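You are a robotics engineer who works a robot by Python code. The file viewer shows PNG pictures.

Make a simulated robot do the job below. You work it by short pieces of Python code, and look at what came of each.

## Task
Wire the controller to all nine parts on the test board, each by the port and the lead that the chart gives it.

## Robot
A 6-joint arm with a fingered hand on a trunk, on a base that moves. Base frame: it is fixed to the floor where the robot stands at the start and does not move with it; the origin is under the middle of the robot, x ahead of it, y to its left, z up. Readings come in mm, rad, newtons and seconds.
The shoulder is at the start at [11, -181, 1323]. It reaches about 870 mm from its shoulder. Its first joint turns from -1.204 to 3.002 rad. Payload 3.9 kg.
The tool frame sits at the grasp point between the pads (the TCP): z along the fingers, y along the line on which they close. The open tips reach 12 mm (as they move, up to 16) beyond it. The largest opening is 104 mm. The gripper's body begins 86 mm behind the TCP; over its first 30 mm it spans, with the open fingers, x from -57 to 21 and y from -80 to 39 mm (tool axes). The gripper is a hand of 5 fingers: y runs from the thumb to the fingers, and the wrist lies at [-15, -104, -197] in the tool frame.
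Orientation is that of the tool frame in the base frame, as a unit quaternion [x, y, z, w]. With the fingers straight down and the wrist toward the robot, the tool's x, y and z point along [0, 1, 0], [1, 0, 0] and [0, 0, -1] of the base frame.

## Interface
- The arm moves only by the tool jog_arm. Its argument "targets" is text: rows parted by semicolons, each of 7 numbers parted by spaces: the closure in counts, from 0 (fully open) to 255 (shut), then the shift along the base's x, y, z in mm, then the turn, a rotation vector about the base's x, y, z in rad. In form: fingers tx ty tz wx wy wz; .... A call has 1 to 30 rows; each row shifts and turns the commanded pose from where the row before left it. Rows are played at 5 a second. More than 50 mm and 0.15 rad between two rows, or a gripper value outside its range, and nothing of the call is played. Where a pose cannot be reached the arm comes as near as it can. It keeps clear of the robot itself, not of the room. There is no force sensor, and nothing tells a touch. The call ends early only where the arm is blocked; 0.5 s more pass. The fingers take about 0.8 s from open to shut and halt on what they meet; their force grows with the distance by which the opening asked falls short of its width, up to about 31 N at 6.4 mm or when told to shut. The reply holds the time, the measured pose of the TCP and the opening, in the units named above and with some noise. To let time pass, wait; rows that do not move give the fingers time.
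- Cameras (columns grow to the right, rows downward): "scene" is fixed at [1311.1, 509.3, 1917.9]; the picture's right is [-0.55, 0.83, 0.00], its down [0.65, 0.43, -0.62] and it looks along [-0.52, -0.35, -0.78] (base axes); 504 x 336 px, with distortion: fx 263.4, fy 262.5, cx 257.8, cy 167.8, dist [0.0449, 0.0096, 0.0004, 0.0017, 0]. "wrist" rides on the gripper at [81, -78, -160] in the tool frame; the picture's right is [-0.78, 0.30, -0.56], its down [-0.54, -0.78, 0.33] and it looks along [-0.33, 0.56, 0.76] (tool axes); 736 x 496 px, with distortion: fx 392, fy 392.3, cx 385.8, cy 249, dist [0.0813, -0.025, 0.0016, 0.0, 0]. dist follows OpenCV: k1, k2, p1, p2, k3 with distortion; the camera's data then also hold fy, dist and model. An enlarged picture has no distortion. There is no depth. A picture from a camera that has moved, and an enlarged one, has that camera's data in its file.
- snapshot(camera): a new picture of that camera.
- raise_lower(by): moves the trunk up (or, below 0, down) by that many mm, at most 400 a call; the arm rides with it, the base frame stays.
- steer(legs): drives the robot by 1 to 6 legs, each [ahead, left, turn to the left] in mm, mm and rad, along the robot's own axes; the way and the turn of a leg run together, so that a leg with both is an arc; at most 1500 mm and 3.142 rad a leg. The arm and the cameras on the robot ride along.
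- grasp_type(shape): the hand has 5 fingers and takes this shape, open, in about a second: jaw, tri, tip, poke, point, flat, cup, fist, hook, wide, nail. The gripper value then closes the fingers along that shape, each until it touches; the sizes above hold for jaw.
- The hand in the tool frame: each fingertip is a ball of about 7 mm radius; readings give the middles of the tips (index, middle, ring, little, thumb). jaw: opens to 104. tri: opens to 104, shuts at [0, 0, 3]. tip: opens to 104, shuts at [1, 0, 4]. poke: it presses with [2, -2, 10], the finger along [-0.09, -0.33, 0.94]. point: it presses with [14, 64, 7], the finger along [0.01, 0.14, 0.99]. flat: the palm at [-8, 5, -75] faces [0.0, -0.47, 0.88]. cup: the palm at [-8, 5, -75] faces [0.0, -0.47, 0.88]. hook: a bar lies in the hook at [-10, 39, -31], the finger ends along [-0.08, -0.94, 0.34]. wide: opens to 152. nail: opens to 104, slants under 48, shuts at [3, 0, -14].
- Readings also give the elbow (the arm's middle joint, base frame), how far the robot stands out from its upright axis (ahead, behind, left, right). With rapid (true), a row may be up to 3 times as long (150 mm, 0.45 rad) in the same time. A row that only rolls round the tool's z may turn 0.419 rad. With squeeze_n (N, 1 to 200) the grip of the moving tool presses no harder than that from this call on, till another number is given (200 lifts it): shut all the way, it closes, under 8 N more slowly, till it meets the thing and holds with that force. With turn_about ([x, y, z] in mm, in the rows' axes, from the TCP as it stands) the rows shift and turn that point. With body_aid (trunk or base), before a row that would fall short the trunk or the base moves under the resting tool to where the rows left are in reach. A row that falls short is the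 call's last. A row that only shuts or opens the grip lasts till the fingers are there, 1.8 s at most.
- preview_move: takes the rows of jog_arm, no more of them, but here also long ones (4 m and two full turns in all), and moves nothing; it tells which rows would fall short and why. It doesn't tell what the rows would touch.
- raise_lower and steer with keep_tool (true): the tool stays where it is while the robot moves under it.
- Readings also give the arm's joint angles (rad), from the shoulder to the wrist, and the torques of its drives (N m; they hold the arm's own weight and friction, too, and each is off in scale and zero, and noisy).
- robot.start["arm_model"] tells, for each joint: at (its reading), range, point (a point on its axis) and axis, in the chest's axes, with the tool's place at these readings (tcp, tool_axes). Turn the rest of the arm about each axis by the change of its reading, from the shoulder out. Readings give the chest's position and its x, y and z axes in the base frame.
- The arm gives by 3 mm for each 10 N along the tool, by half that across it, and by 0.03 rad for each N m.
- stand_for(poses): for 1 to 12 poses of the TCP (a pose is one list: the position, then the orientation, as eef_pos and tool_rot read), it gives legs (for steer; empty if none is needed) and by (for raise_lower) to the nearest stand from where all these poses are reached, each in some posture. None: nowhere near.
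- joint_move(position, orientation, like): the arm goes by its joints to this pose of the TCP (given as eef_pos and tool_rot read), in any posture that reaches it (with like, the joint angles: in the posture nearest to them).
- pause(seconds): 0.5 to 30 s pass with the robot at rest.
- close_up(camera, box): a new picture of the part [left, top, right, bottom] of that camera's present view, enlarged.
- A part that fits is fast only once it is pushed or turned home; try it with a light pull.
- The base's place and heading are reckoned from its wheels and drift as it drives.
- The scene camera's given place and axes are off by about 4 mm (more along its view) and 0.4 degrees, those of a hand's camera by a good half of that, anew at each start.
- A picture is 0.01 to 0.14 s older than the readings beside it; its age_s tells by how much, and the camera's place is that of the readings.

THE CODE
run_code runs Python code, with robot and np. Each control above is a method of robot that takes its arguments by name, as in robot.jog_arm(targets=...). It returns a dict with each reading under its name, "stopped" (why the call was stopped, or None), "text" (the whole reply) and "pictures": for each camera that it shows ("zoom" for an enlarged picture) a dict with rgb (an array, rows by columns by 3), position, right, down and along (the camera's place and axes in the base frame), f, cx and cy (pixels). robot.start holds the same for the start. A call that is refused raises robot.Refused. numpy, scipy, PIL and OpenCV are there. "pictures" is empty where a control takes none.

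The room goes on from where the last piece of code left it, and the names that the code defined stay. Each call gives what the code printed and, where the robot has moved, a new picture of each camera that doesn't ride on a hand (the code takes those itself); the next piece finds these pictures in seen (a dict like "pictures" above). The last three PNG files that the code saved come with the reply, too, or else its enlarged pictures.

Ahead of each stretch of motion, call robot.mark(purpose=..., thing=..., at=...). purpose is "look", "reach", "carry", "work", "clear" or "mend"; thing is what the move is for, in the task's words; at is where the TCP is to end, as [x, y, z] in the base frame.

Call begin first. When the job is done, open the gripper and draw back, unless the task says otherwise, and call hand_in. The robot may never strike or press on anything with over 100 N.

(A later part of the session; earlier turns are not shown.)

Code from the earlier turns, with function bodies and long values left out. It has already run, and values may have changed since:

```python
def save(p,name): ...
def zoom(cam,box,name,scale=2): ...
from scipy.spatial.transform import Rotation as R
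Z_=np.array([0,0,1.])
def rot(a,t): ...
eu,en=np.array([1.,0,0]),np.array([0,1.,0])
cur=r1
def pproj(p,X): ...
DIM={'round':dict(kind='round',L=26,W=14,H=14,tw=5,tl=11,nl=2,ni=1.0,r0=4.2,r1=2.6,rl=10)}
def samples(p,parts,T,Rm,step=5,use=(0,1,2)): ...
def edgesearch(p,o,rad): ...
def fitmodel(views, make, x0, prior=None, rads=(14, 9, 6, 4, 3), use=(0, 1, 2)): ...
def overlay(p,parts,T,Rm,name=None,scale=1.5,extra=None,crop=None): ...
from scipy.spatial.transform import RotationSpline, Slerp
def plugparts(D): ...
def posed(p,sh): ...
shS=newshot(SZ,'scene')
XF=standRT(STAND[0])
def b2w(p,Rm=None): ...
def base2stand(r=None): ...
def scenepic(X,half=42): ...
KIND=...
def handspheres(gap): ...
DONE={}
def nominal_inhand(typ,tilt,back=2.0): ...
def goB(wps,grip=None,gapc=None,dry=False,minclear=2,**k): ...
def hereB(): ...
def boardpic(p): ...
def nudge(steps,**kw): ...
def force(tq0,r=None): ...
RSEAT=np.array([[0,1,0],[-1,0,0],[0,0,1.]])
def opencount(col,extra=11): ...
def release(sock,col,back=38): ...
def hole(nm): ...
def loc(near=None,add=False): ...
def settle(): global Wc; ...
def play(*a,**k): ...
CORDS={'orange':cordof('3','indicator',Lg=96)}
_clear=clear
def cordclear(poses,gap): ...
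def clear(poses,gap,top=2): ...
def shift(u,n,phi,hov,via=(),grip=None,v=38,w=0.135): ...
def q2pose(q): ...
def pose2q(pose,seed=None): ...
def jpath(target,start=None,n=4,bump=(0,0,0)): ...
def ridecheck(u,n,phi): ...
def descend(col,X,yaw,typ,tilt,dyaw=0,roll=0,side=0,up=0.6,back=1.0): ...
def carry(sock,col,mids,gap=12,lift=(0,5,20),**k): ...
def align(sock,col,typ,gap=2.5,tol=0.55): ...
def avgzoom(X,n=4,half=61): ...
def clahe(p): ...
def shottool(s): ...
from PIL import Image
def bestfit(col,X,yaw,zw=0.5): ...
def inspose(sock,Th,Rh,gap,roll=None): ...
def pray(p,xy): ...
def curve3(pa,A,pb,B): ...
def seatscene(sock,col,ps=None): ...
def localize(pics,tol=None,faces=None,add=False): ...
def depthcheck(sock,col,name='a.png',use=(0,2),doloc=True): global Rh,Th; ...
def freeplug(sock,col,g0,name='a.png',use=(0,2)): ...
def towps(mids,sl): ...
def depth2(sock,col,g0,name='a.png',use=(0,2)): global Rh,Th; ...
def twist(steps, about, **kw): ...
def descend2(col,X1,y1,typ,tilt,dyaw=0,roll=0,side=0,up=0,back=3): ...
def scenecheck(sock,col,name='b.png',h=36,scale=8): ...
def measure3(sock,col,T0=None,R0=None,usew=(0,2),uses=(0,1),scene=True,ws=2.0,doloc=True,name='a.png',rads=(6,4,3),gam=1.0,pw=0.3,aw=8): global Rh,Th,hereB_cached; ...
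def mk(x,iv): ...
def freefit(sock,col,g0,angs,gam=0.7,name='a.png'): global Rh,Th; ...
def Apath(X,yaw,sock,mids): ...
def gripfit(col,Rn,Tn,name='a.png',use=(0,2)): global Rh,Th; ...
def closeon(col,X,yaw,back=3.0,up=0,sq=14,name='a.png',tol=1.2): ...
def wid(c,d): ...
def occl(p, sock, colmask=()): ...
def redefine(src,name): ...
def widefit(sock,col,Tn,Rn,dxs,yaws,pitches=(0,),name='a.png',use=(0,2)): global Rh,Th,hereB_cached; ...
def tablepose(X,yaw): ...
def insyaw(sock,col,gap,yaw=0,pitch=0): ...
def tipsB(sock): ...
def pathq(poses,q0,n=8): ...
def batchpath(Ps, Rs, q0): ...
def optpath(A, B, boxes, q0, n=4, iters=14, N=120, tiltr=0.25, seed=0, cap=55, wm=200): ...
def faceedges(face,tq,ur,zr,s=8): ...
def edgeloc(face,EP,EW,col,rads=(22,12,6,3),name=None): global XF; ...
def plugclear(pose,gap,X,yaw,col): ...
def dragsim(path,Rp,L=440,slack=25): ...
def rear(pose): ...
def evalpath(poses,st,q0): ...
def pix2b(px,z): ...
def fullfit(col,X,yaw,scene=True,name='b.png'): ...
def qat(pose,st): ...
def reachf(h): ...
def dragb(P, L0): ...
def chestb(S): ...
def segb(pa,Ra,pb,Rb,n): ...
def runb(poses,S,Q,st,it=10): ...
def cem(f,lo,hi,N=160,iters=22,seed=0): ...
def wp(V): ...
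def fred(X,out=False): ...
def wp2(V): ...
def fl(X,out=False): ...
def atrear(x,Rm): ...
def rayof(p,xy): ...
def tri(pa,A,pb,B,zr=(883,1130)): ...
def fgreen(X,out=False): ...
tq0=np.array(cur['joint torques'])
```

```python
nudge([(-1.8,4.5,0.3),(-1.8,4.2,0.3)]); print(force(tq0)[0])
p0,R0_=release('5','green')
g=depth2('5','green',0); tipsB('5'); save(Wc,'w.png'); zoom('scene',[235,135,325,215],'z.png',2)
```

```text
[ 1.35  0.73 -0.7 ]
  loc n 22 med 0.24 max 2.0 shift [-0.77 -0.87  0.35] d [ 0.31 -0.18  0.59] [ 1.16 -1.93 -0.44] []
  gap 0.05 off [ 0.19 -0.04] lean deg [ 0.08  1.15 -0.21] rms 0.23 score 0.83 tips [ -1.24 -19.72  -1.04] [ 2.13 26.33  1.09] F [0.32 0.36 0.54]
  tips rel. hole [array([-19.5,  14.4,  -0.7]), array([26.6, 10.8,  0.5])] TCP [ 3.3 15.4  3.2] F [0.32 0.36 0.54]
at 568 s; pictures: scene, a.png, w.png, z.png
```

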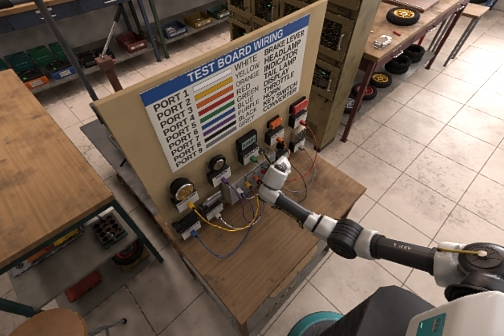

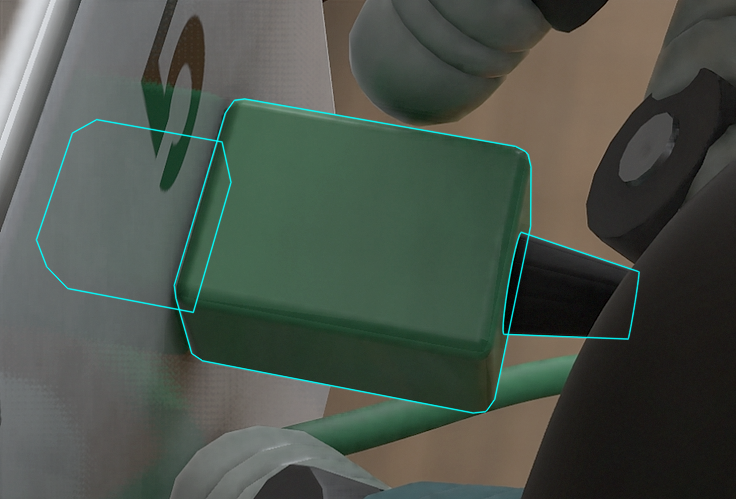

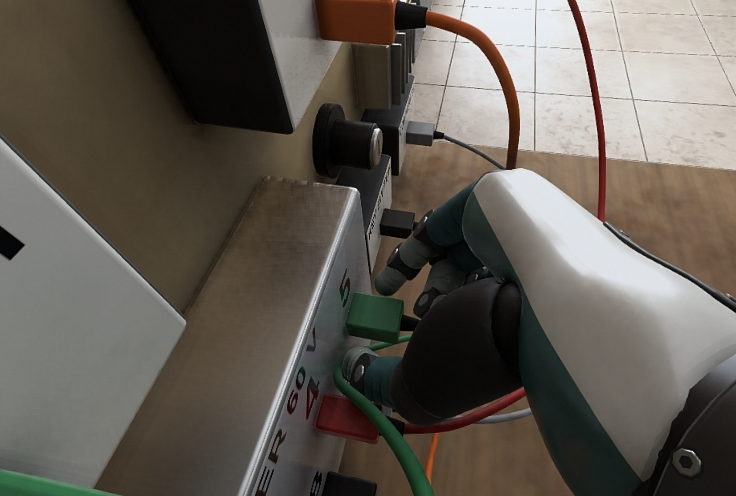

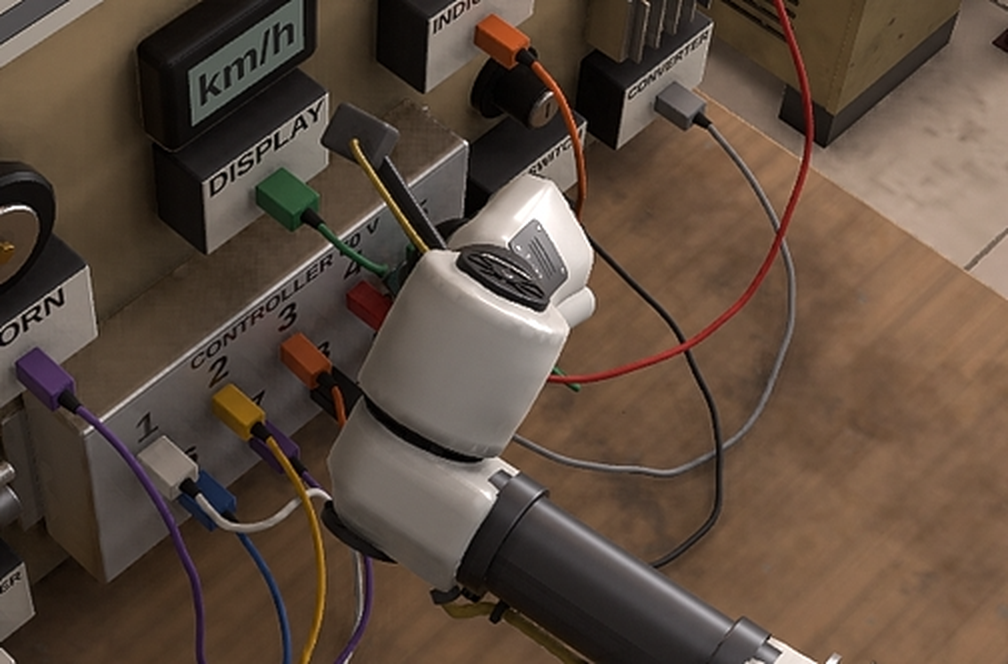

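```python
p0,R0_=hereB(); wps=[(p0+[-1,18,10],R0_),(p0+[-1,60,36],R0_),(p0+[10,150,75],R0_),(p0+[10,230,95],rot(Z_,np.radians(20))@R0_)]
goB(wps,dry=True,gapc=30)
robot.mark(purpose='clear',thing='green lead',at=b2w(wps[-1][0]).tolist())
goB(wps[:2],gapc=30,minclear=-8,v=22)
save(Wc,'w.png'); zoom('scene',[235,135,325,215],'z.png',2)
```

```text
10 rows margin 0.14 sv 69 step 0.19 qend [16, -1, 126, -36, -99, 78] [('plug5', 'idx', 1.9), ('plug4', 'th', 6.8)]
every row is in reach
5 rows margin 0.28 sv 69 step 0.13 qend [38, 0, 71, -45, -85, 112] [('plug5', 'idx', 1.7), ('plug4', 'th', 5.6)]
  err [-1.09  0.73 -0.54] [-0.41 -1.67 -0.7 ] gap 29.2 t 569.2
at 569 s; pictures: scene, w.png, z.png
```

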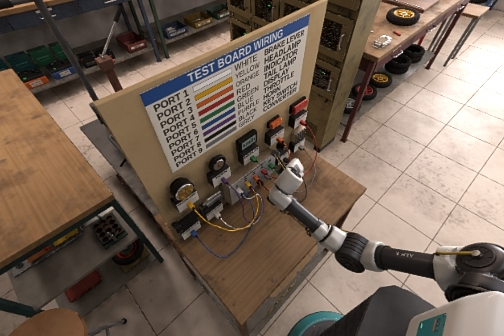

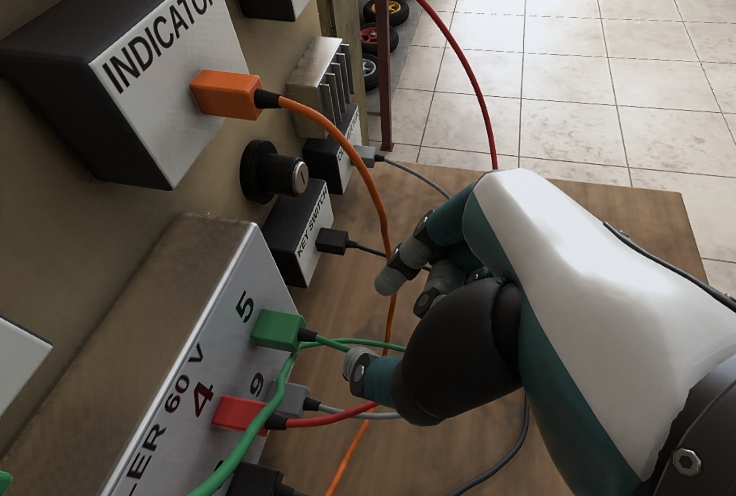

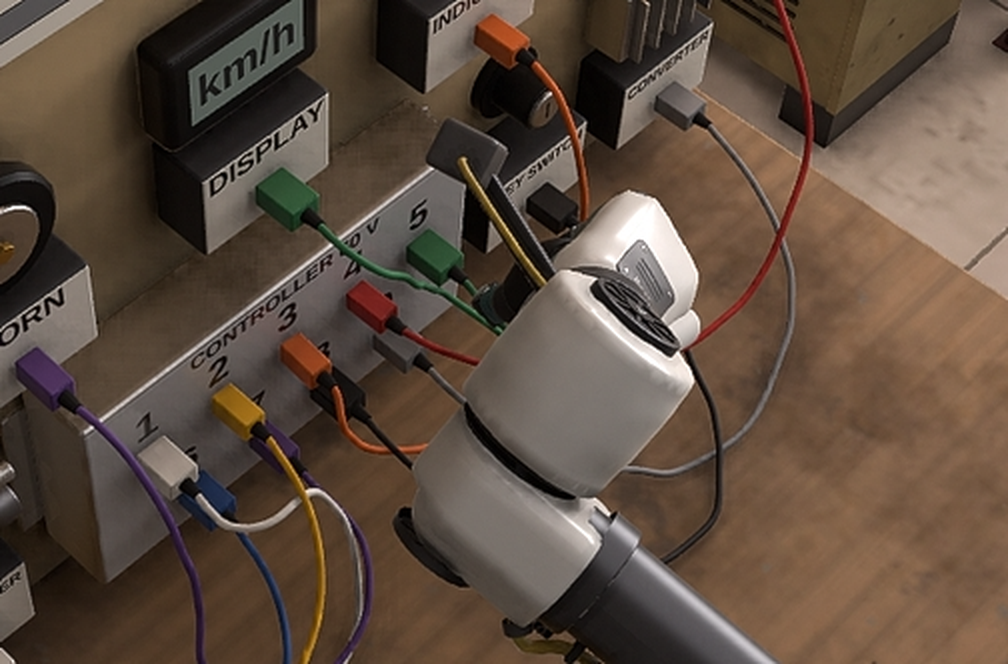

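```python
def seatfit(sock,col,n=4,half=22):
    D=DIM[KIND[col]]; parts=plugparts(D); h=hole(sock); P=[scenepic(h+en*15,half) for k in range(n)]; p=dict(P[0]); p['rgb']=np.mean([q['rgb'] for q in P],0).round().astype(np.uint8); best=None
    def mk(x,iv):
        Rp=R.from_rotvec(x[3:6]).as_matrix()@RSEAT; return parts,h+[x[0],0,x[2]]-Rp[:,0]*(13+x[1]),Rp
    for g in (0,1.5):
        for aa in ([0,0,0],[-0.06,0,0],[0,0,0.06],[0,0,-0.06]):
            x,e,m=fitmodel([p],mk,np.r_[0,g,0,aa],lambda x:np.r_[x[0]*6,x[2]*6,x[3:6]*8],use=(0,2),rads=(12,7,4,3)); sc=edgesearch(p,samples(p,*mk(x,0),use=(0,2)),2)[1].mean()-0.3*e
            if best is None or sc>best[0]: best=(sc,x,e)
    sc,x,e=best; print('%-10s %-7s gap %.2f off'%(sock,col,x[1]),x[[0,2]],'lean',np.degrees(x[3:]).round(1),'score %.2f'%sc); return p,overlay(p,*mk(x,0),scale=1)
p,im=seatfit('3','orange'); p2,im2=seatfit('2','yellow'); p3,im3=seatfit('headlamp','yellow')
Image.fromarray(np.vstack([np.hstack([p['rgb'],p2['rgb'],p3['rgb']]),np.hstack([im,im2,im3])])).save('a.png')
```

```text
3          orange  gap 1.06 off [ 0.08 -0.04] lean [-0.4 -1.8 -3.6] score 0.93
2          yellow  gap 0.62 off [-0.  0.] lean [ 2.3 -2.8 -1.2] score 0.93
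headlamp   yellow  gap 0.81 off [ 0.09 -0.02] lean [ 2.3  2.4 -0.6] score 0.88
at 569 s; pictures: a.png
```

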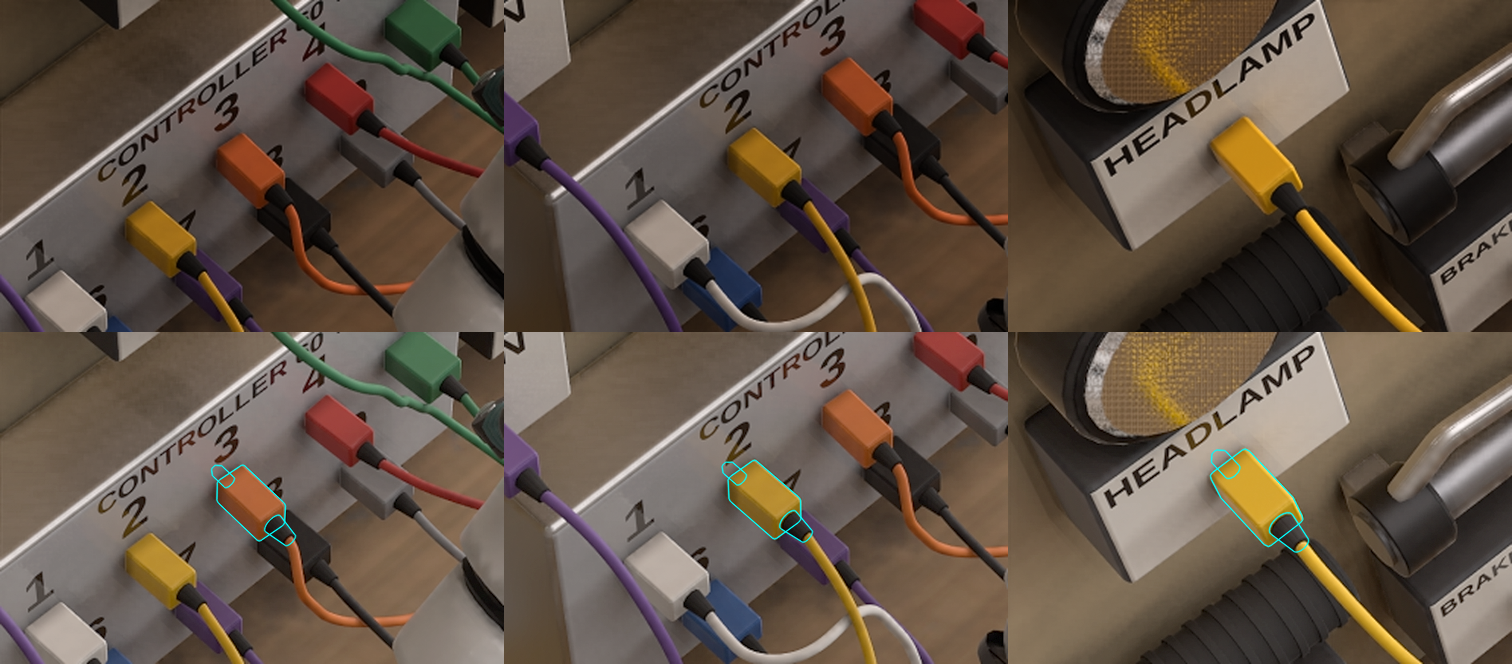

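```python
p0,R0_=hereB(); CORDS.pop('green',None)
cp=np.array([81,-78,-160.]); cR=np.array([[-0.78,0.30,-0.56],[-0.54,-0.78,0.33],[-0.33,0.56,0.76]])
def wpix(pose,X):
    c=cR@(pose[1].T@(X-pose[0])-cp); return (np.array([385.8,249])+392*c[:2]/c[2]).round(),round(c[2])
for d,yw in (((10,90,40),0),((60,90,40),0),((100,90,40),0),((60,100,50),-15),((100,110,50),-15),((100,110,50),-30),((60,130,60),-30)):
    P=(p0+d,rot(Z_,np.radians(yw))@R0_); print(d,yw,[wpix(P,hole(s)+en*5) for s in ('3','2','4')],np.round(evalpath([(p0,R0_),P],base2stand(),cur['joint angles'])[:2],2),clear([P],30))
```

```text
(10, 90, 40) 0 [(array([ 85., 462.]), 230), (array([ 24., 565.]), 202), (array([132., 381.]), 258)] [  0.16 105.09] [('table', 'idx', 99.0), ('rel4', 'th', 138.3)]
(60, 90, 40) 0 [(array([134., 378.]), 259), (array([ 87., 458.]), 231), (array([172., 313.]), 287)] [  0.02 104.91] [('table', 'idx', 99.0), ('reldisplay', 'th', 135.2)]
(100, 90, 40) 0 [(array([166., 323.]), 282), (array([127., 390.]), 254), (array([199., 268.]), 310)] [ -0.08 104.67] [('table', 'idx', 99.0), ('reldisplay', 'th', 137.1)]
(60, 100, 50) -15 [(array([109., 454.]), 241), (array([ 76., 553.]), 213), (array([135., 376.]), 270)] [  0.01 104.47] [('table', 'idx', 99.0), ('reldisplay', 'th', 137.2)]
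(100, 110, 50) -15 [(array([116., 388.]), 265), (array([ 88., 470.]), 237), (array([139., 323.]), 294)] [ -0.1  104.63] [('table', 'idx', 99.0), ('reldisplay', 'th', 148.3)]
(100, 110, 50) -30 [(array([ 96., 467.]), 237), (array([ 86., 565.]), 210), (array([104., 390.]), 265)] [-0.04 94.54] [('table', 'idx', 99.0), ('reldisplay', 'th', 142.9)]
(60, 130, 60) -30 [(array([ 61., 560.]), 219), (array([ 44., 681.]), 191), (array([ 73., 467.]), 247)] [  0.01 104.55] [('table', 'idx', 99.0), ('reldisplay', 'th', 160.6)]
at 569 s; pictures: none, as the robot has not moved
```

```python
P=(p0+[8,105,50],rot(Z_,np.radians(12))@R0_); print([wpix(P,hole(s)+en*5) for s in ('3','2','4')])
robot.mark(purpose='clear',thing='green lead',at=b2w(P[0]).tolist())
goB([(p0+[2,45,24],rot(Z_,np.radians(4))@R0_),P],0,gapc=60,v=26,gspan=(0.45,1),minclear=-8)
loc(hole('3')); ims=[]
def wfit(sock,col):
    D=DIM[KIND[col]]; parts=plugparts(D); h=hole(sock); p=boardpic(avgzoom(h+en*14,3,half=50)); best=None
    def mk(x,iv):
        Rp=R.from_rotvec(x[3:6]).as_matrix()@RSEAT; return parts,h+[x[0],0,x[2]]-Rp[:,0]*(13+x[1]),Rp
    for g in (0,1.5):
        for aa in ([0,0,0],[-0.05,0,-0.05],[0,0,0.06]):
            x,e,m=fitmodel([p],mk,np.r_[0,g,0,aa],lambda x:np.r_[x[0]*6,x[2]*6,x[3:6]*8],use=(0,2),rads=(12,7,4,3)); sc=edgesearch(p,samples(p,*mk(x,0),use=(0,2)),2)[1].mean()-0.3*e
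            if best is None or sc>best[0]: best=(sc,x,e)
    sc,x,e=best; print('%-10s %-7s gap %.2f off'%(sock,col,x[1]),x[[0,2]],'lean',np.degrees(x[3:]).round(1),'score %.2f'%sc); return overlay(p,*mk(x,0),scale=1)
ims=[wfit(s,DONE[s]) for s in ('3','4','5','indicator')]
Image.fromarray(np.vstack([np.hstack(ims[:2]),np.hstack(ims[2:])])).save('a.png'); save(Wc,'w.png')
```

```text
[(array([ 92., 394.]), 264), (array([ 28., 468.]), 238), (array([145., 332.]), 289)]
7 rows margin 0.21 sv 96 step 0.12 qend [24, -1, 108, -40, -95, 89] [('rel4', 'th', 44.4), ('plug4', 'th', 50.3), ('orange', 7, 'idx', [570, 349, 1042])]
  err [ 0.15 -0.89  1.06] [4.76 3.79 2.04] gap 93.5 t 571.0
  loc n 33 med 0.36 max 2.2 shift [ 0.47  0.88 -1.35] d [ 0.86  0.6  -0.8 ] [-3.06 -1.9  -2.94] []
3          orange  gap 1.00 off [0.25 0.07] lean [ 0.1 -0.8 -3.7] score 0.83
4          red     gap 0.23 off [0.02 0.02] lean [-0.1  3.1  0.9] score 0.78
5          green   gap 0.08 off [0.26 0.02] lean [-0.3  1.2 -0.1] score 0.85
indicator  orange  gap -0.17 off [-0.09 -0.15] lean [-0.4 -1.8  0.1] score 0.84
at 603 s; pictures: scene, a.png, w.png
```

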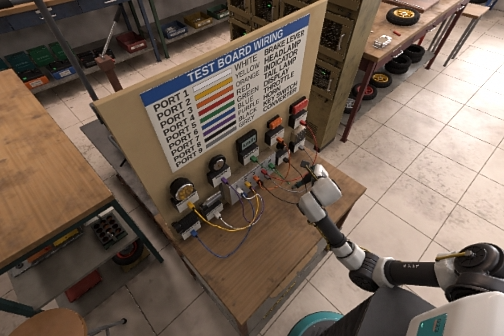

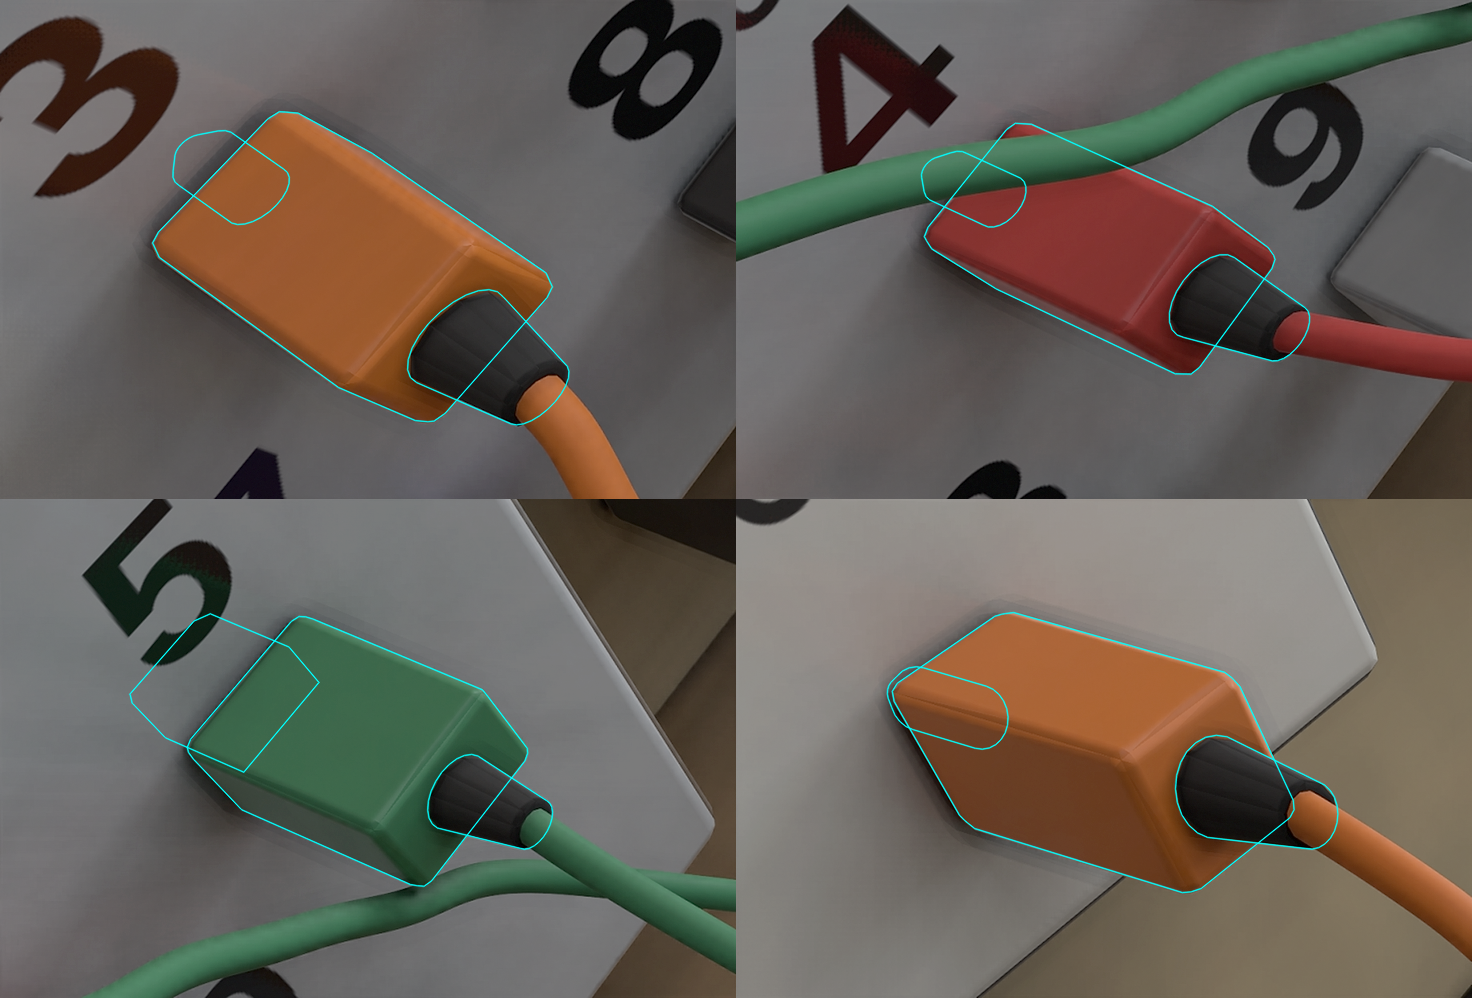

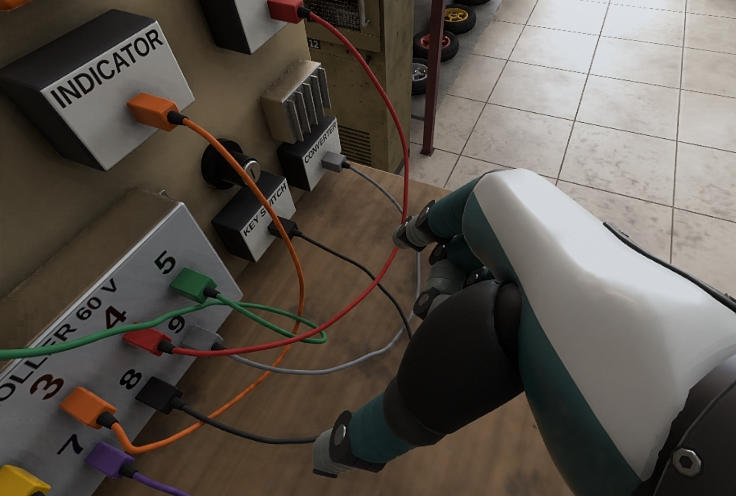

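```python
pz=posed(robot.close_up(camera='scene',box=[238,148,298,198])['pictures']['zoom'],shS)
pw=boardpic(robot.close_up(camera='wrist',box=[0,250,360,494])['pictures']['zoom'])
Image.fromarray((255*(pz['rgb']/255.)**0.8).astype(np.uint8)).resize((pz['rgb'].shape[1]*2,pz['rgb'].shape[0]*2),Image.BICUBIC).save('a.png'); Image.fromarray((255*(pw['rgb']/255.)**0.8).astype(np.uint8)).save('b.png')
print(pproj(pw,hole('display')+en*36),pproj(pz,hole('display')+en*36)*2)
```

```text
[[-142.12  167.67]] [[368.42 187.34]]
at 606 s; pictures: a.png, b.png
```

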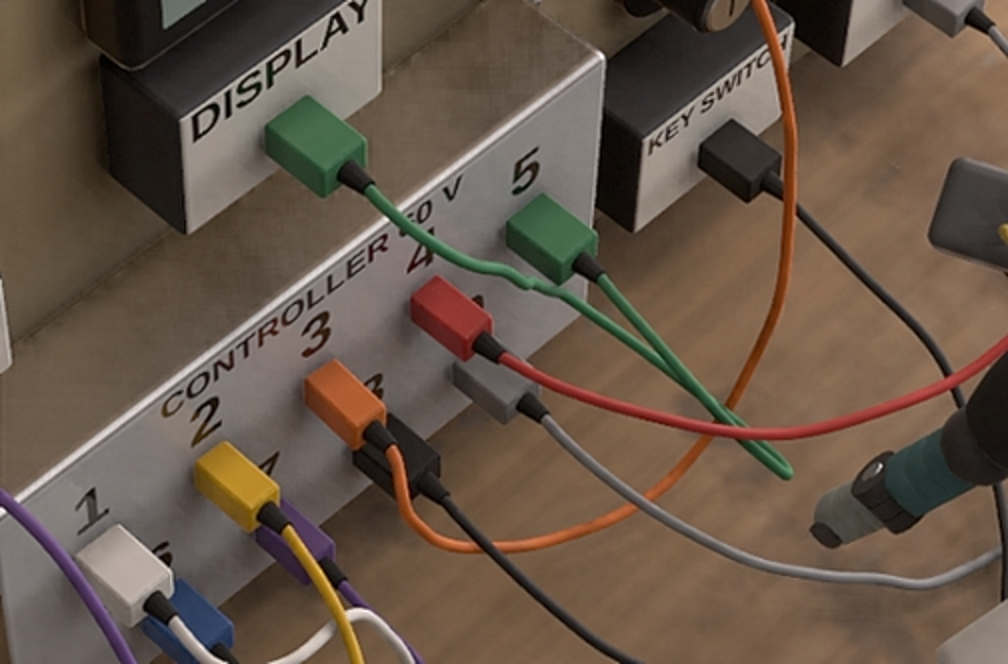

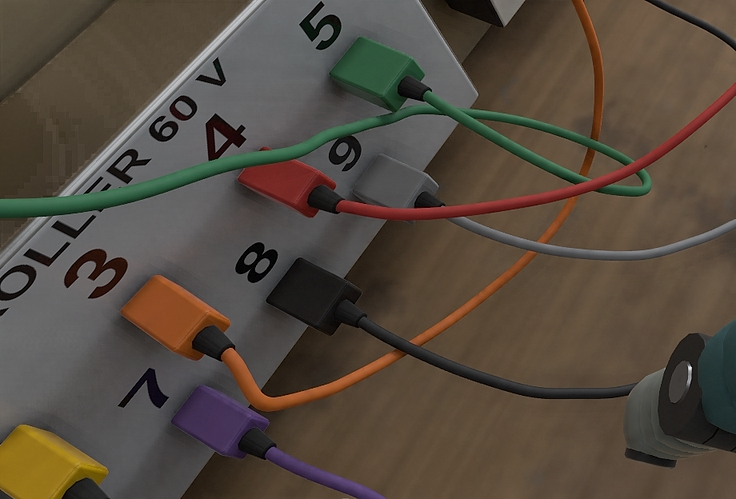

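```python
A=np.array([(390,212),(410,232),(440,252),(470,266),(500,270),(528,284),(570,297),(610,324),(650,355)])/2
B=[(-142,168),(-80,192),(0,208),(60,206),(130,195),(200,172),(260,158),(300,150),(340,132),(385,120),(420,109),(470,114),(540,126),(600,147),(645,175)]
G=tri(pz,A,pw,B,zr=(900,1130)); print(G)
A=np.array([(394,460),(403,500),(420,530),(460,547),(520,545),(590,527),(650,495),(700,445)])/2
O=tri(pz,A,pw,[(226,354),(245,385),(268,404),(320,392),(400,355),(470,308),(530,255),(572,205)],zr=(900,1015)); print(O)
```

```text
[(715, 306, 1120, 1.0), (712, 312, 1114, 0.7), (707, 319, 1106, 0.5), (696, 322, 1092, 0.2), (682, 321, 1077, 0.1), (647, 303, 1022, 0.2), (617, 296, 982, 0.2), (606, 305, 966, 0.3), (596, 316, 949, 0.5)]
[(720, 315, 1008, 0.6), (724, 323, 998, 0.3), (718, 325, 976, 0.3), (700, 326, 950, 0.5), (676, 331, 929, 0.3), (642, 334, 909, 0.1), (615, 338, 905, 0.1), (650, 382, 1014, 4.7)]
at 606 s; pictures: none, as the robot has not moved
```

```python
CORDS['green']=np.array([(715.6,298,1125),(715,306,1120),(712,312,1114),(707,319,1106),(696,322,1092),(682,321,1077),(665,313,1050),(647,303,1022),(630,298,998),(617,296,982),(606,305,966),(596,316,949)],float)
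CORDS['orange']=np.vstack([[(717,310,1008),(720,315,1007),(724,323,998),(718,325,976),(700,326,950),(676,331,929),(642,338,915)],CORDS['orange'][7:]])
def cordall(poses,gap):
    nm,P,r_=handspheres(gap); out=[]
    for k,C_ in CORDS.items():
        C2=np.vstack([np.linspace(a,b,4) for a,b in zip(C_[:-1],C_[1:])]); best=(1e9,)
        for p,Rm in poses:
            d=np.linalg.norm((P@Rm.T+p)[:,None]-C2[None],axis=2)-r_[:,None]-2.2; i,j=np.unravel_index(d.argmin(),d.shape)
            if d[i,j]<best[0]: best=(round(float(d[i,j])),nm[i],i)
        if best[0]<20: out.append((k,*best))
    return out
DONE.pop('3')
for tilt in (36,40,45,50):
    T_,R_=nominal_inhand('A',tilt,5); ps3=inspose('3',T_,R_,0); print(tilt,_clear([ps3],25,4),cordall([ps3],25),cordall([ps3],11),np.round(evalpath([(ps3[0]+[0,70,30],ps3[1]),ps3],base2stand(),pose2q(ps3)[0])[:2],2))
DONE['3']='orange'
```

```text
36 [('plug4', 'idx', 7.7), ('plug2', 'th', 9.4), ('ctrl', 'idx', 10.1), ('rel4', 'idx', 11.7)] [('orange', 16, 'th', np.int64(18)), ('yellow', 17, 'th', np.int64(19)), ('red', 17, 'idx', np.int64(1)), ('green', 1, 'idx', np.int64(4))] [('orange', 12, 'th', np.int64(18)), ('green', 2, 'idx', np.int64(4))] [ 0.1 69.8]
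40 [('plug4', 'idx', 7.5), ('plug2', 'th', 9.2), ('ctrl', 'idx', 10.1), ('rel4', 'idx', 11.4)] [('orange', 16, 'th', np.int64(18)), ('yellow', 17, 'th', np.int64(19)), ('red', 16, 'idx', np.int64(1)), ('green', 5, 'idx', np.int64(4))] [('orange', 12, 'th', np.int64(18)), ('green', 6, 'idx', np.int64(4))] [ 0.09 73.43]
45 [('plug4', 'idx', 7.4), ('plug2', 'th', 9.0), ('ctrl', 'idx', 10.2), ('rel4', 'idx', 11.0)] [('orange', 16, 'th', np.int64(18)), ('yellow', 16, 'th', np.int64(19)), ('red', 15, 'idx', np.int64(1)), ('green', 10, 'idx', np.int64(4))] [('orange', 12, 'th', np.int64(18)), ('green', 10, 'idx', np.int64(4))] [ 0.07 75.2 ]
50 [('plug4', 'idx', 7.2), ('plug2', 'th', 8.9), ('ctrl', 'idx', 10.2), ('rel4', 'idx', 10.7)] [('orange', 16, 'th', np.int64(18)), ('yellow', 15, 'th', np.int64(19)), ('red', 15, 'idx', np.int64(1)), ('green', 13, 'idx', np.int64(3))] [('orange', 12, 'th', np.int64(18)), ('yellow', 19, 'th', np.int64(19)), ('green', 15, 'idx', np.int64(4))] [ 0.06 74.4 ]
at 606 s; pictures: none, as the robot has not moved
```

```python
T_,R_=nominal_inhand('A',45,5); Th,Rh=T_,R_; ps3=inspose('3',T_,R_,0.8); ps3=(ps3[0]+[0.8,0,0.8],ps3[1])
p0,R0_=hereB(); print(p0); s3=Slerp([0,1],R.from_matrix([R0_,ps3[1]]))
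wps=[(np.array([690,385,1058.]),s3(0.7).as_matrix()),(ps3[0]+[0,42,24],ps3[1]),(ps3[0]+[0,14,12],ps3[1])]
goB(wps,opencount('orange'),dry=True,gapc=40,gspan=(0,0.5),v=26)
print(evalpath([wps[-1],ps3,(ps3[0]+[3,-10,0],ps3[1])],base2stand(),pose2q(wps[-1])[0]))
Image.new('RGB',(4,4)).save('z.png')
```

```text
[ 629.38  454.62 1096.87]
10 rows margin 0.08 sv 82 step 0.13 qend [40, -8, 58, -56, -72, 124] [('plug2', 'th', 9.3), ('plug4', 'idx', 10.4)]
every row is in reach
(np.float64(0.13934387028038187), np.float64(70.69169214507367), np.float64(0.19089351928630205), array([ 0.78, -0.13,  0.  ,  0.82, -0.99, -1.19,  2.27]))
at 608 s; pictures: scene
```

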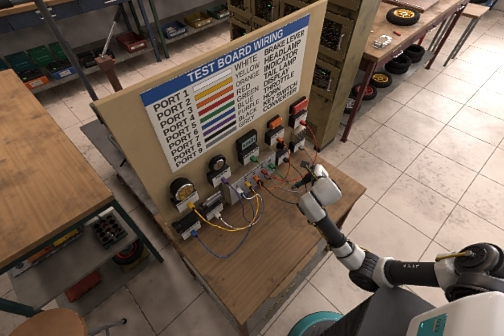

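```python
robot.mark(purpose='mend',thing='orange lead in port 3',at=b2w(ps3[0]).tolist())
goB(wps,opencount('orange'),gapc=40,gspan=(0,0.5),v=26,minclear=0)
loc(hole('3')); im=wfit('3','orange'); Image.fromarray(im).save('a.png'); tq0=np.array(cur['joint torques']); tipsB('3'); save(Wc,'w.png')
```

```text
10 rows margin 0.08 sv 82 step 0.13 qend [40, -8, 58, -56, -72, 124] [('plug2', 'th', 9.3), ('plug4', 'idx', 10.4)]
  err [1.11 1.17 1.23] [-0.73  0.95 -5.19] gap 25.6 t 611.9
  loc n 32 med 0.23 max 2.1 shift [-0.46 -0.42 -0.23] d [ 0.06 -0.25 -0.12] [-0.38  0.85  0.86] []
3          orange  gap 1.00 off [0.39 0.18] lean [ 0.1 -1.8 -3.7] score 0.70
  tips rel. hole [array([-18.3,  34.8,  14. ]), array([21.1, 34.2, 14.2])] TCP [ 0.2 37.1 16.4] F [0. 0. 0.]
at 612 s; pictures: scene, a.png, w.png
```

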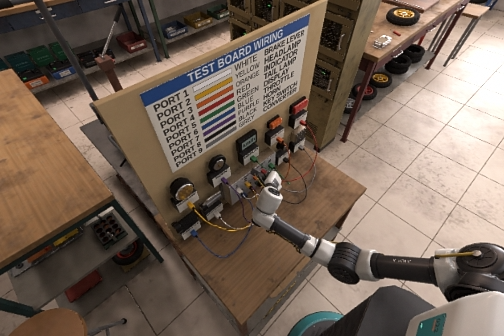

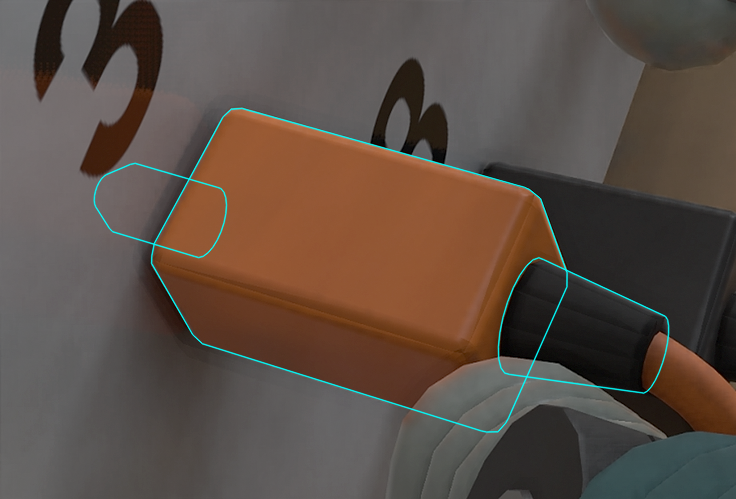

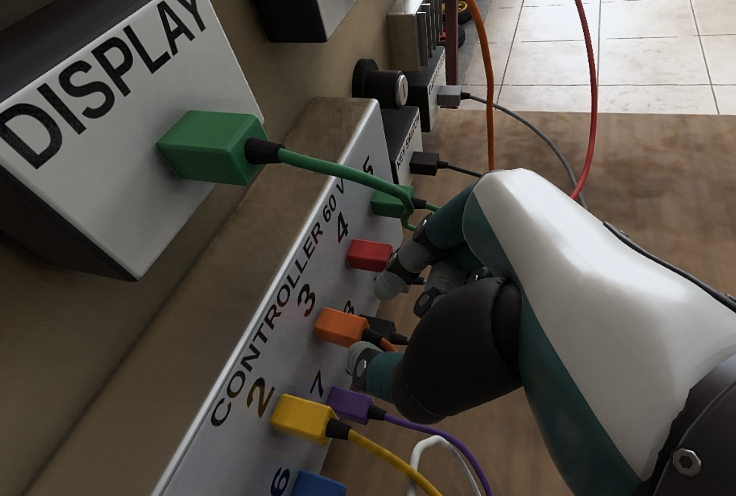

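```python
p0,R0_=hereB()
goB([(p0+[0,-9,-8],R0_),(p0+[0,-16,-13.2],R0_)],gapc=25,v=10,minclear=0)
loc(hole('3')); tipsB('3'); im=wfit('3','orange'); Image.fromarray(im).save('a.png')
```

```text
4 rows margin 0.14 sv 74 step 0.05 qend [43, -7, 50, -56, -69, 129] [('plug3', 'idx', 4.4), ('rel3', 'idx', 7.3)]
  err [-0.57 -2.83 -0.91] [-1.2  -0.11  0.72] gap 25.9 t 613.1
  loc n 25 med 0.21 max 2.2 shift [ 0.73  0.83 -0.63] d [ 0.77  0.54 -0.72] [1.46 1.17 0.3 ] []
  tips rel. hole [array([-18.2,  17.1,  -0.8]), array([21.2, 16.6, -0.6])] TCP [ 0.3 19.4  1.6] F [0.73 2.13 1.07]
3          orange  gap 1.06 off [0.43 0.28] lean [ 0.1 -1.6 -3.9] score 0.80
at 613 s; pictures: scene, a.png
```

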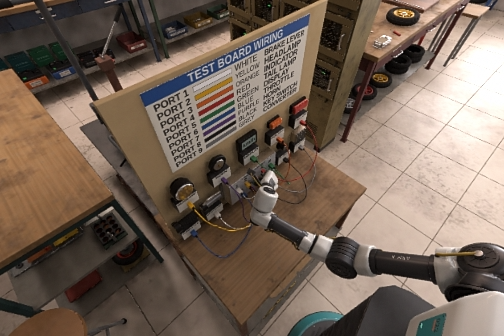

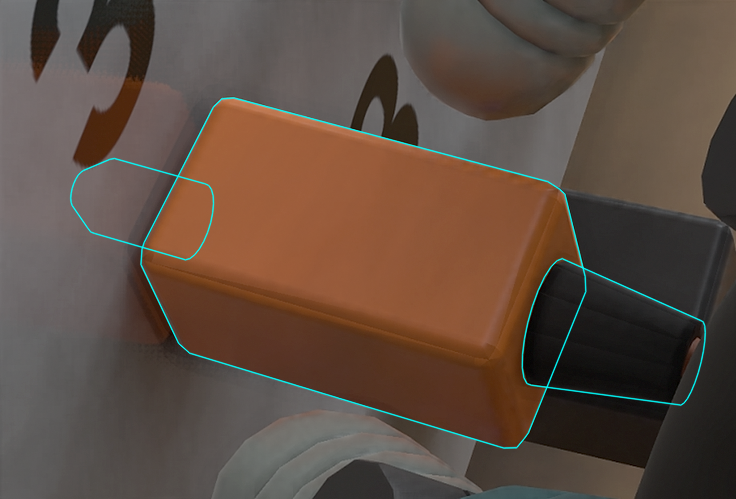

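```python
tq0=np.array(cur['joint torques'])
play([[255,*(XF[0].T@np.array([-0.3,0.5,1.0])),0,0,0]],squeeze_n=13,force=True); print(cur['fingertips'][0],cur['fingertips'][4])
pt,Rt=hereB(); Rh=Rt.T@rot(Z_,np.radians(-3))@RSEAT
g=depth2('3','orange',1,name='b.png'); tipsB('3')
nudge([(0.1,-2,-0.05)]*3)
g=depth2('3','orange',0); tipsB('3'); print(cur['fingertips'][0],cur['fingertips'][4])
```

```text
[0.7, 12.6, 4.1] [-0.9, -14.4, 3.4]
  loc n 26 med 0.19 max 1.2 shift [ 0.02 -0.   -0.03] d [ 0.76  0.51 -0.75] [1.14 1.07 0.17] []
  gap 0.92 off [0.24 0.03] lean deg [-0.14 -1.81 -2.75] rms 0.30 score 0.77 tips [ -1.75 -13.1   -0.19] [-4.65 13.76 -1.76] F [0.57 1.56 0.45]
  tips rel. hole [array([-12.1,  16.3,  -0.6]), array([14.9, 17.9, -1.3])] TCP [ 0.5 19.7  1.8] F [0.57 1.56 0.45]
  loc n 23 med 0.24 max 7.4 shift [-1.38 -1.6   1.27] d [-0.6  -1.05  0.52] [ 0.72  0.26 -0.78] []
  gap 0.70 off [-0.06  0.19] lean deg [1.19 1.13 1.71] rms 0.26 score 0.75 tips [  0.58 -10.63  -0.32] [-3.06 13.42 -1.22] F [ 0.89 -8.1  -0.3 ]
  tips rel. hole [array([-11.1,  12.8,   0.4]), array([12.8, 17.2, -0.9])] TCP [-0.6 17.1  2.5] F [ 0.89 -8.1  -0.3 ]
[1.5, 10.4, 4.6] [-2.5, -13.5, 2.3]
at 615 s; pictures: scene, b.png, a.png
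```

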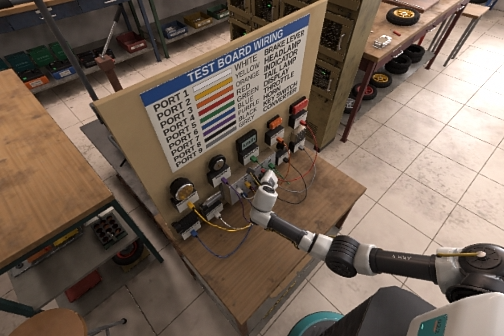

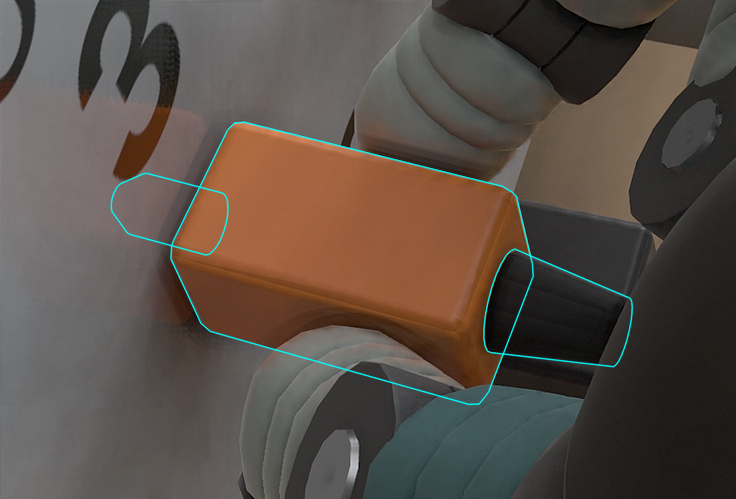

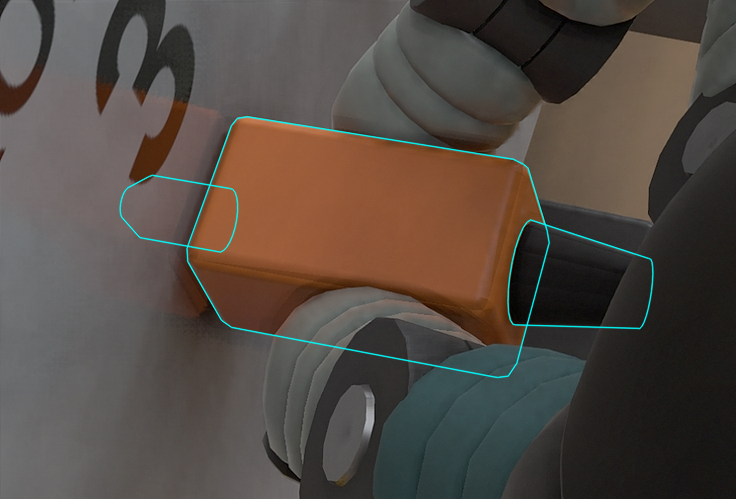

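```python
nudge([(0.8,-1.6,-0.35),(0.7,-1.6,-0.25)])
g=depth2('3','orange',0); tipsB('3'); print(cur['fingertips'][0],cur['fingertips'][4])
im=wfit('4','red'); im2=wfit('2','yellow'); Image.fromarray(np.hstack([im,im2])).save('b.png')
```

```text
loc n 21 med 0.26 max 2.4 shift [-0.08  0.98 -1.07] d [-0.66 -0.07 -0.55] [1.29 0.11 1.09] []
  gap 0.15 off [0.07 0.14] lean deg [0.9  1.25 0.  ] rms 0.29 score 0.73 tips [ -0.27 -11.59  -0.26] [-3.33 13.55 -1.21] F [  1.44 -12.38  -0.55]
  tips rel. hole [array([-11.5,  13.4,   0.3]), array([13.6, 16.5, -1.1])] TCP [ 0.1 16.4  2.4] F [  1.44 -12.38  -0.55]
[0.7, 11.6, 3.6] [-2.5, -13.5, 2.3]
4          red     gap 0.19 off [-0.01  0.03] lean [0.4 2.2 0.3] score 0.42
2          yellow  gap 0.13 off [0.04 0.2 ] lean [ 0.1 -2.6  0.1] score 0.92
at 616 s; pictures: scene, a.png, b.png
```

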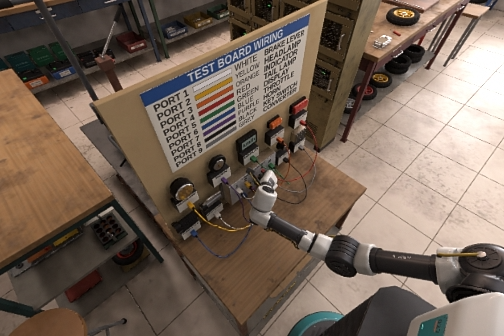

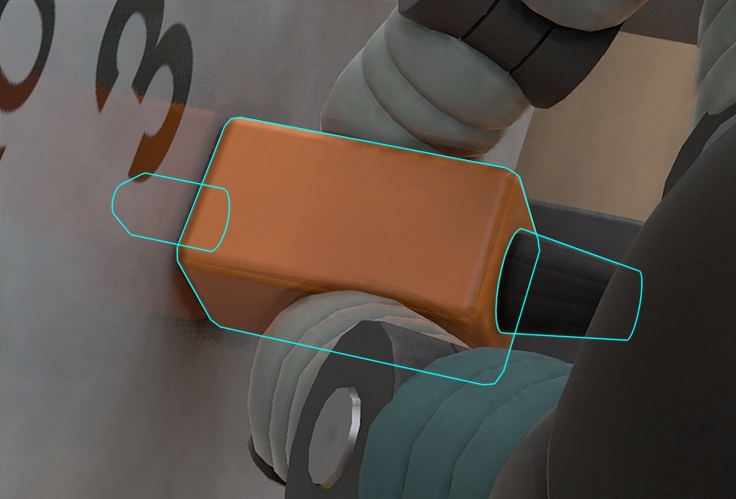

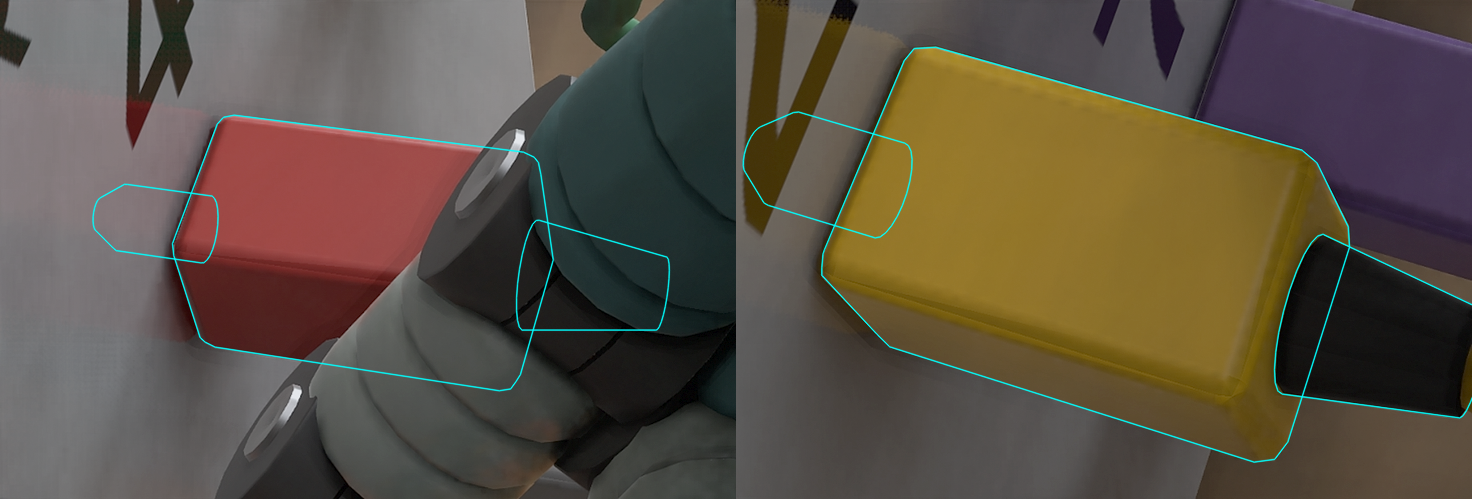

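```python
nudge([(-0.7,3.2,0.2),(-0.7,3.0,0.2)]); print(force(tq0)[0])
p0,R0_=release('3','orange')
im=wfit('3','orange')
Pf=(np.array([630,470,1105.]),rot(Z_,np.radians(12))@rot(eu,np.radians(8))@R0_); s3=Slerp([0,1],R.from_matrix([R0_,Pf[1]]))
wps=[(p0+[0,16,13],R0_),(p0+[0,46,28],R0_),(np.array([688,390,1062.]),s3(0.3).as_matrix()),Pf]
robot.mark(purpose='clear',thing='orange lead',at=b2w(Pf[0]).tolist())
goB(wps,0,gapc=25,v=26,gspan=(0.62,1),minclear=-8)
loc(hole('3'))
ims=[wfit(s,DONE[s]) for s in ('3','4','5','indicator','8','9','key','converter','7') ]
save(Wc,'w.png'); Image.fromarray(np.hstack([im,ims[0]])).save('a.png')
```

```text
[ 2.41 -2.03  0.5 ]
3          orange  gap 0.31 off [-0.6   0.38] lean [ 0.5  1.3 -0.2] score 0.84
11 rows margin 0.08 sv 73 step 0.14 qend [23, 1, 114, -36, -97, 83] [('plug3', 'idx', 5.3), ('rel3', 'idx', 8.2)]
  err [ 1.07  1.47 -0.07] [-1.42 -0.11  5.74] gap 103.0 t 620.3
  loc n 38 med 0.30 max 4.7 shift [ 1.23 -0.3   0.89] d [ 0.55 -0.65  0.15] [ 0.19 -0.54  0.12] []
3          orange  gap 0.19 off [0.   0.09] lean [0.5 2.4 0. ] score 0.84
4          red     gap 0.27 off [ 0.01 -0.01] lean [0.1 3.  0.8] score 0.74
5          green   gap 0.10 off [ 0.21 -0.  ] lean [-0.1  1.3 -0.1] score 0.83
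indicator  orange  gap -0.08 off [-0.07 -0.09] lean [-0.4 -1.9  0.1] score 0.85
8          black   gap -0.20 off [ 0.11 -0.15] lean [-0.7  1.4 -0.1] score 0.81
9          grey    gap 0.19 off [0.12 0.06] lean [-0.8  1.5  0.3] score 0.55
key        black   gap 0.08 off [ 0.11 -0.06] lean [ 0.6  1.8 -0.5] score 0.76
converter  grey    gap -0.66 off [ 0.11 -0.12] lean [-3.  -3.4  3.2] score 0.78
7          purple  gap 0.21 off [-0.07  0.01] lean [-0.6 -0.  -0.2] score 0.79
at 620 s; pictures: scene, w.png, a.png
```

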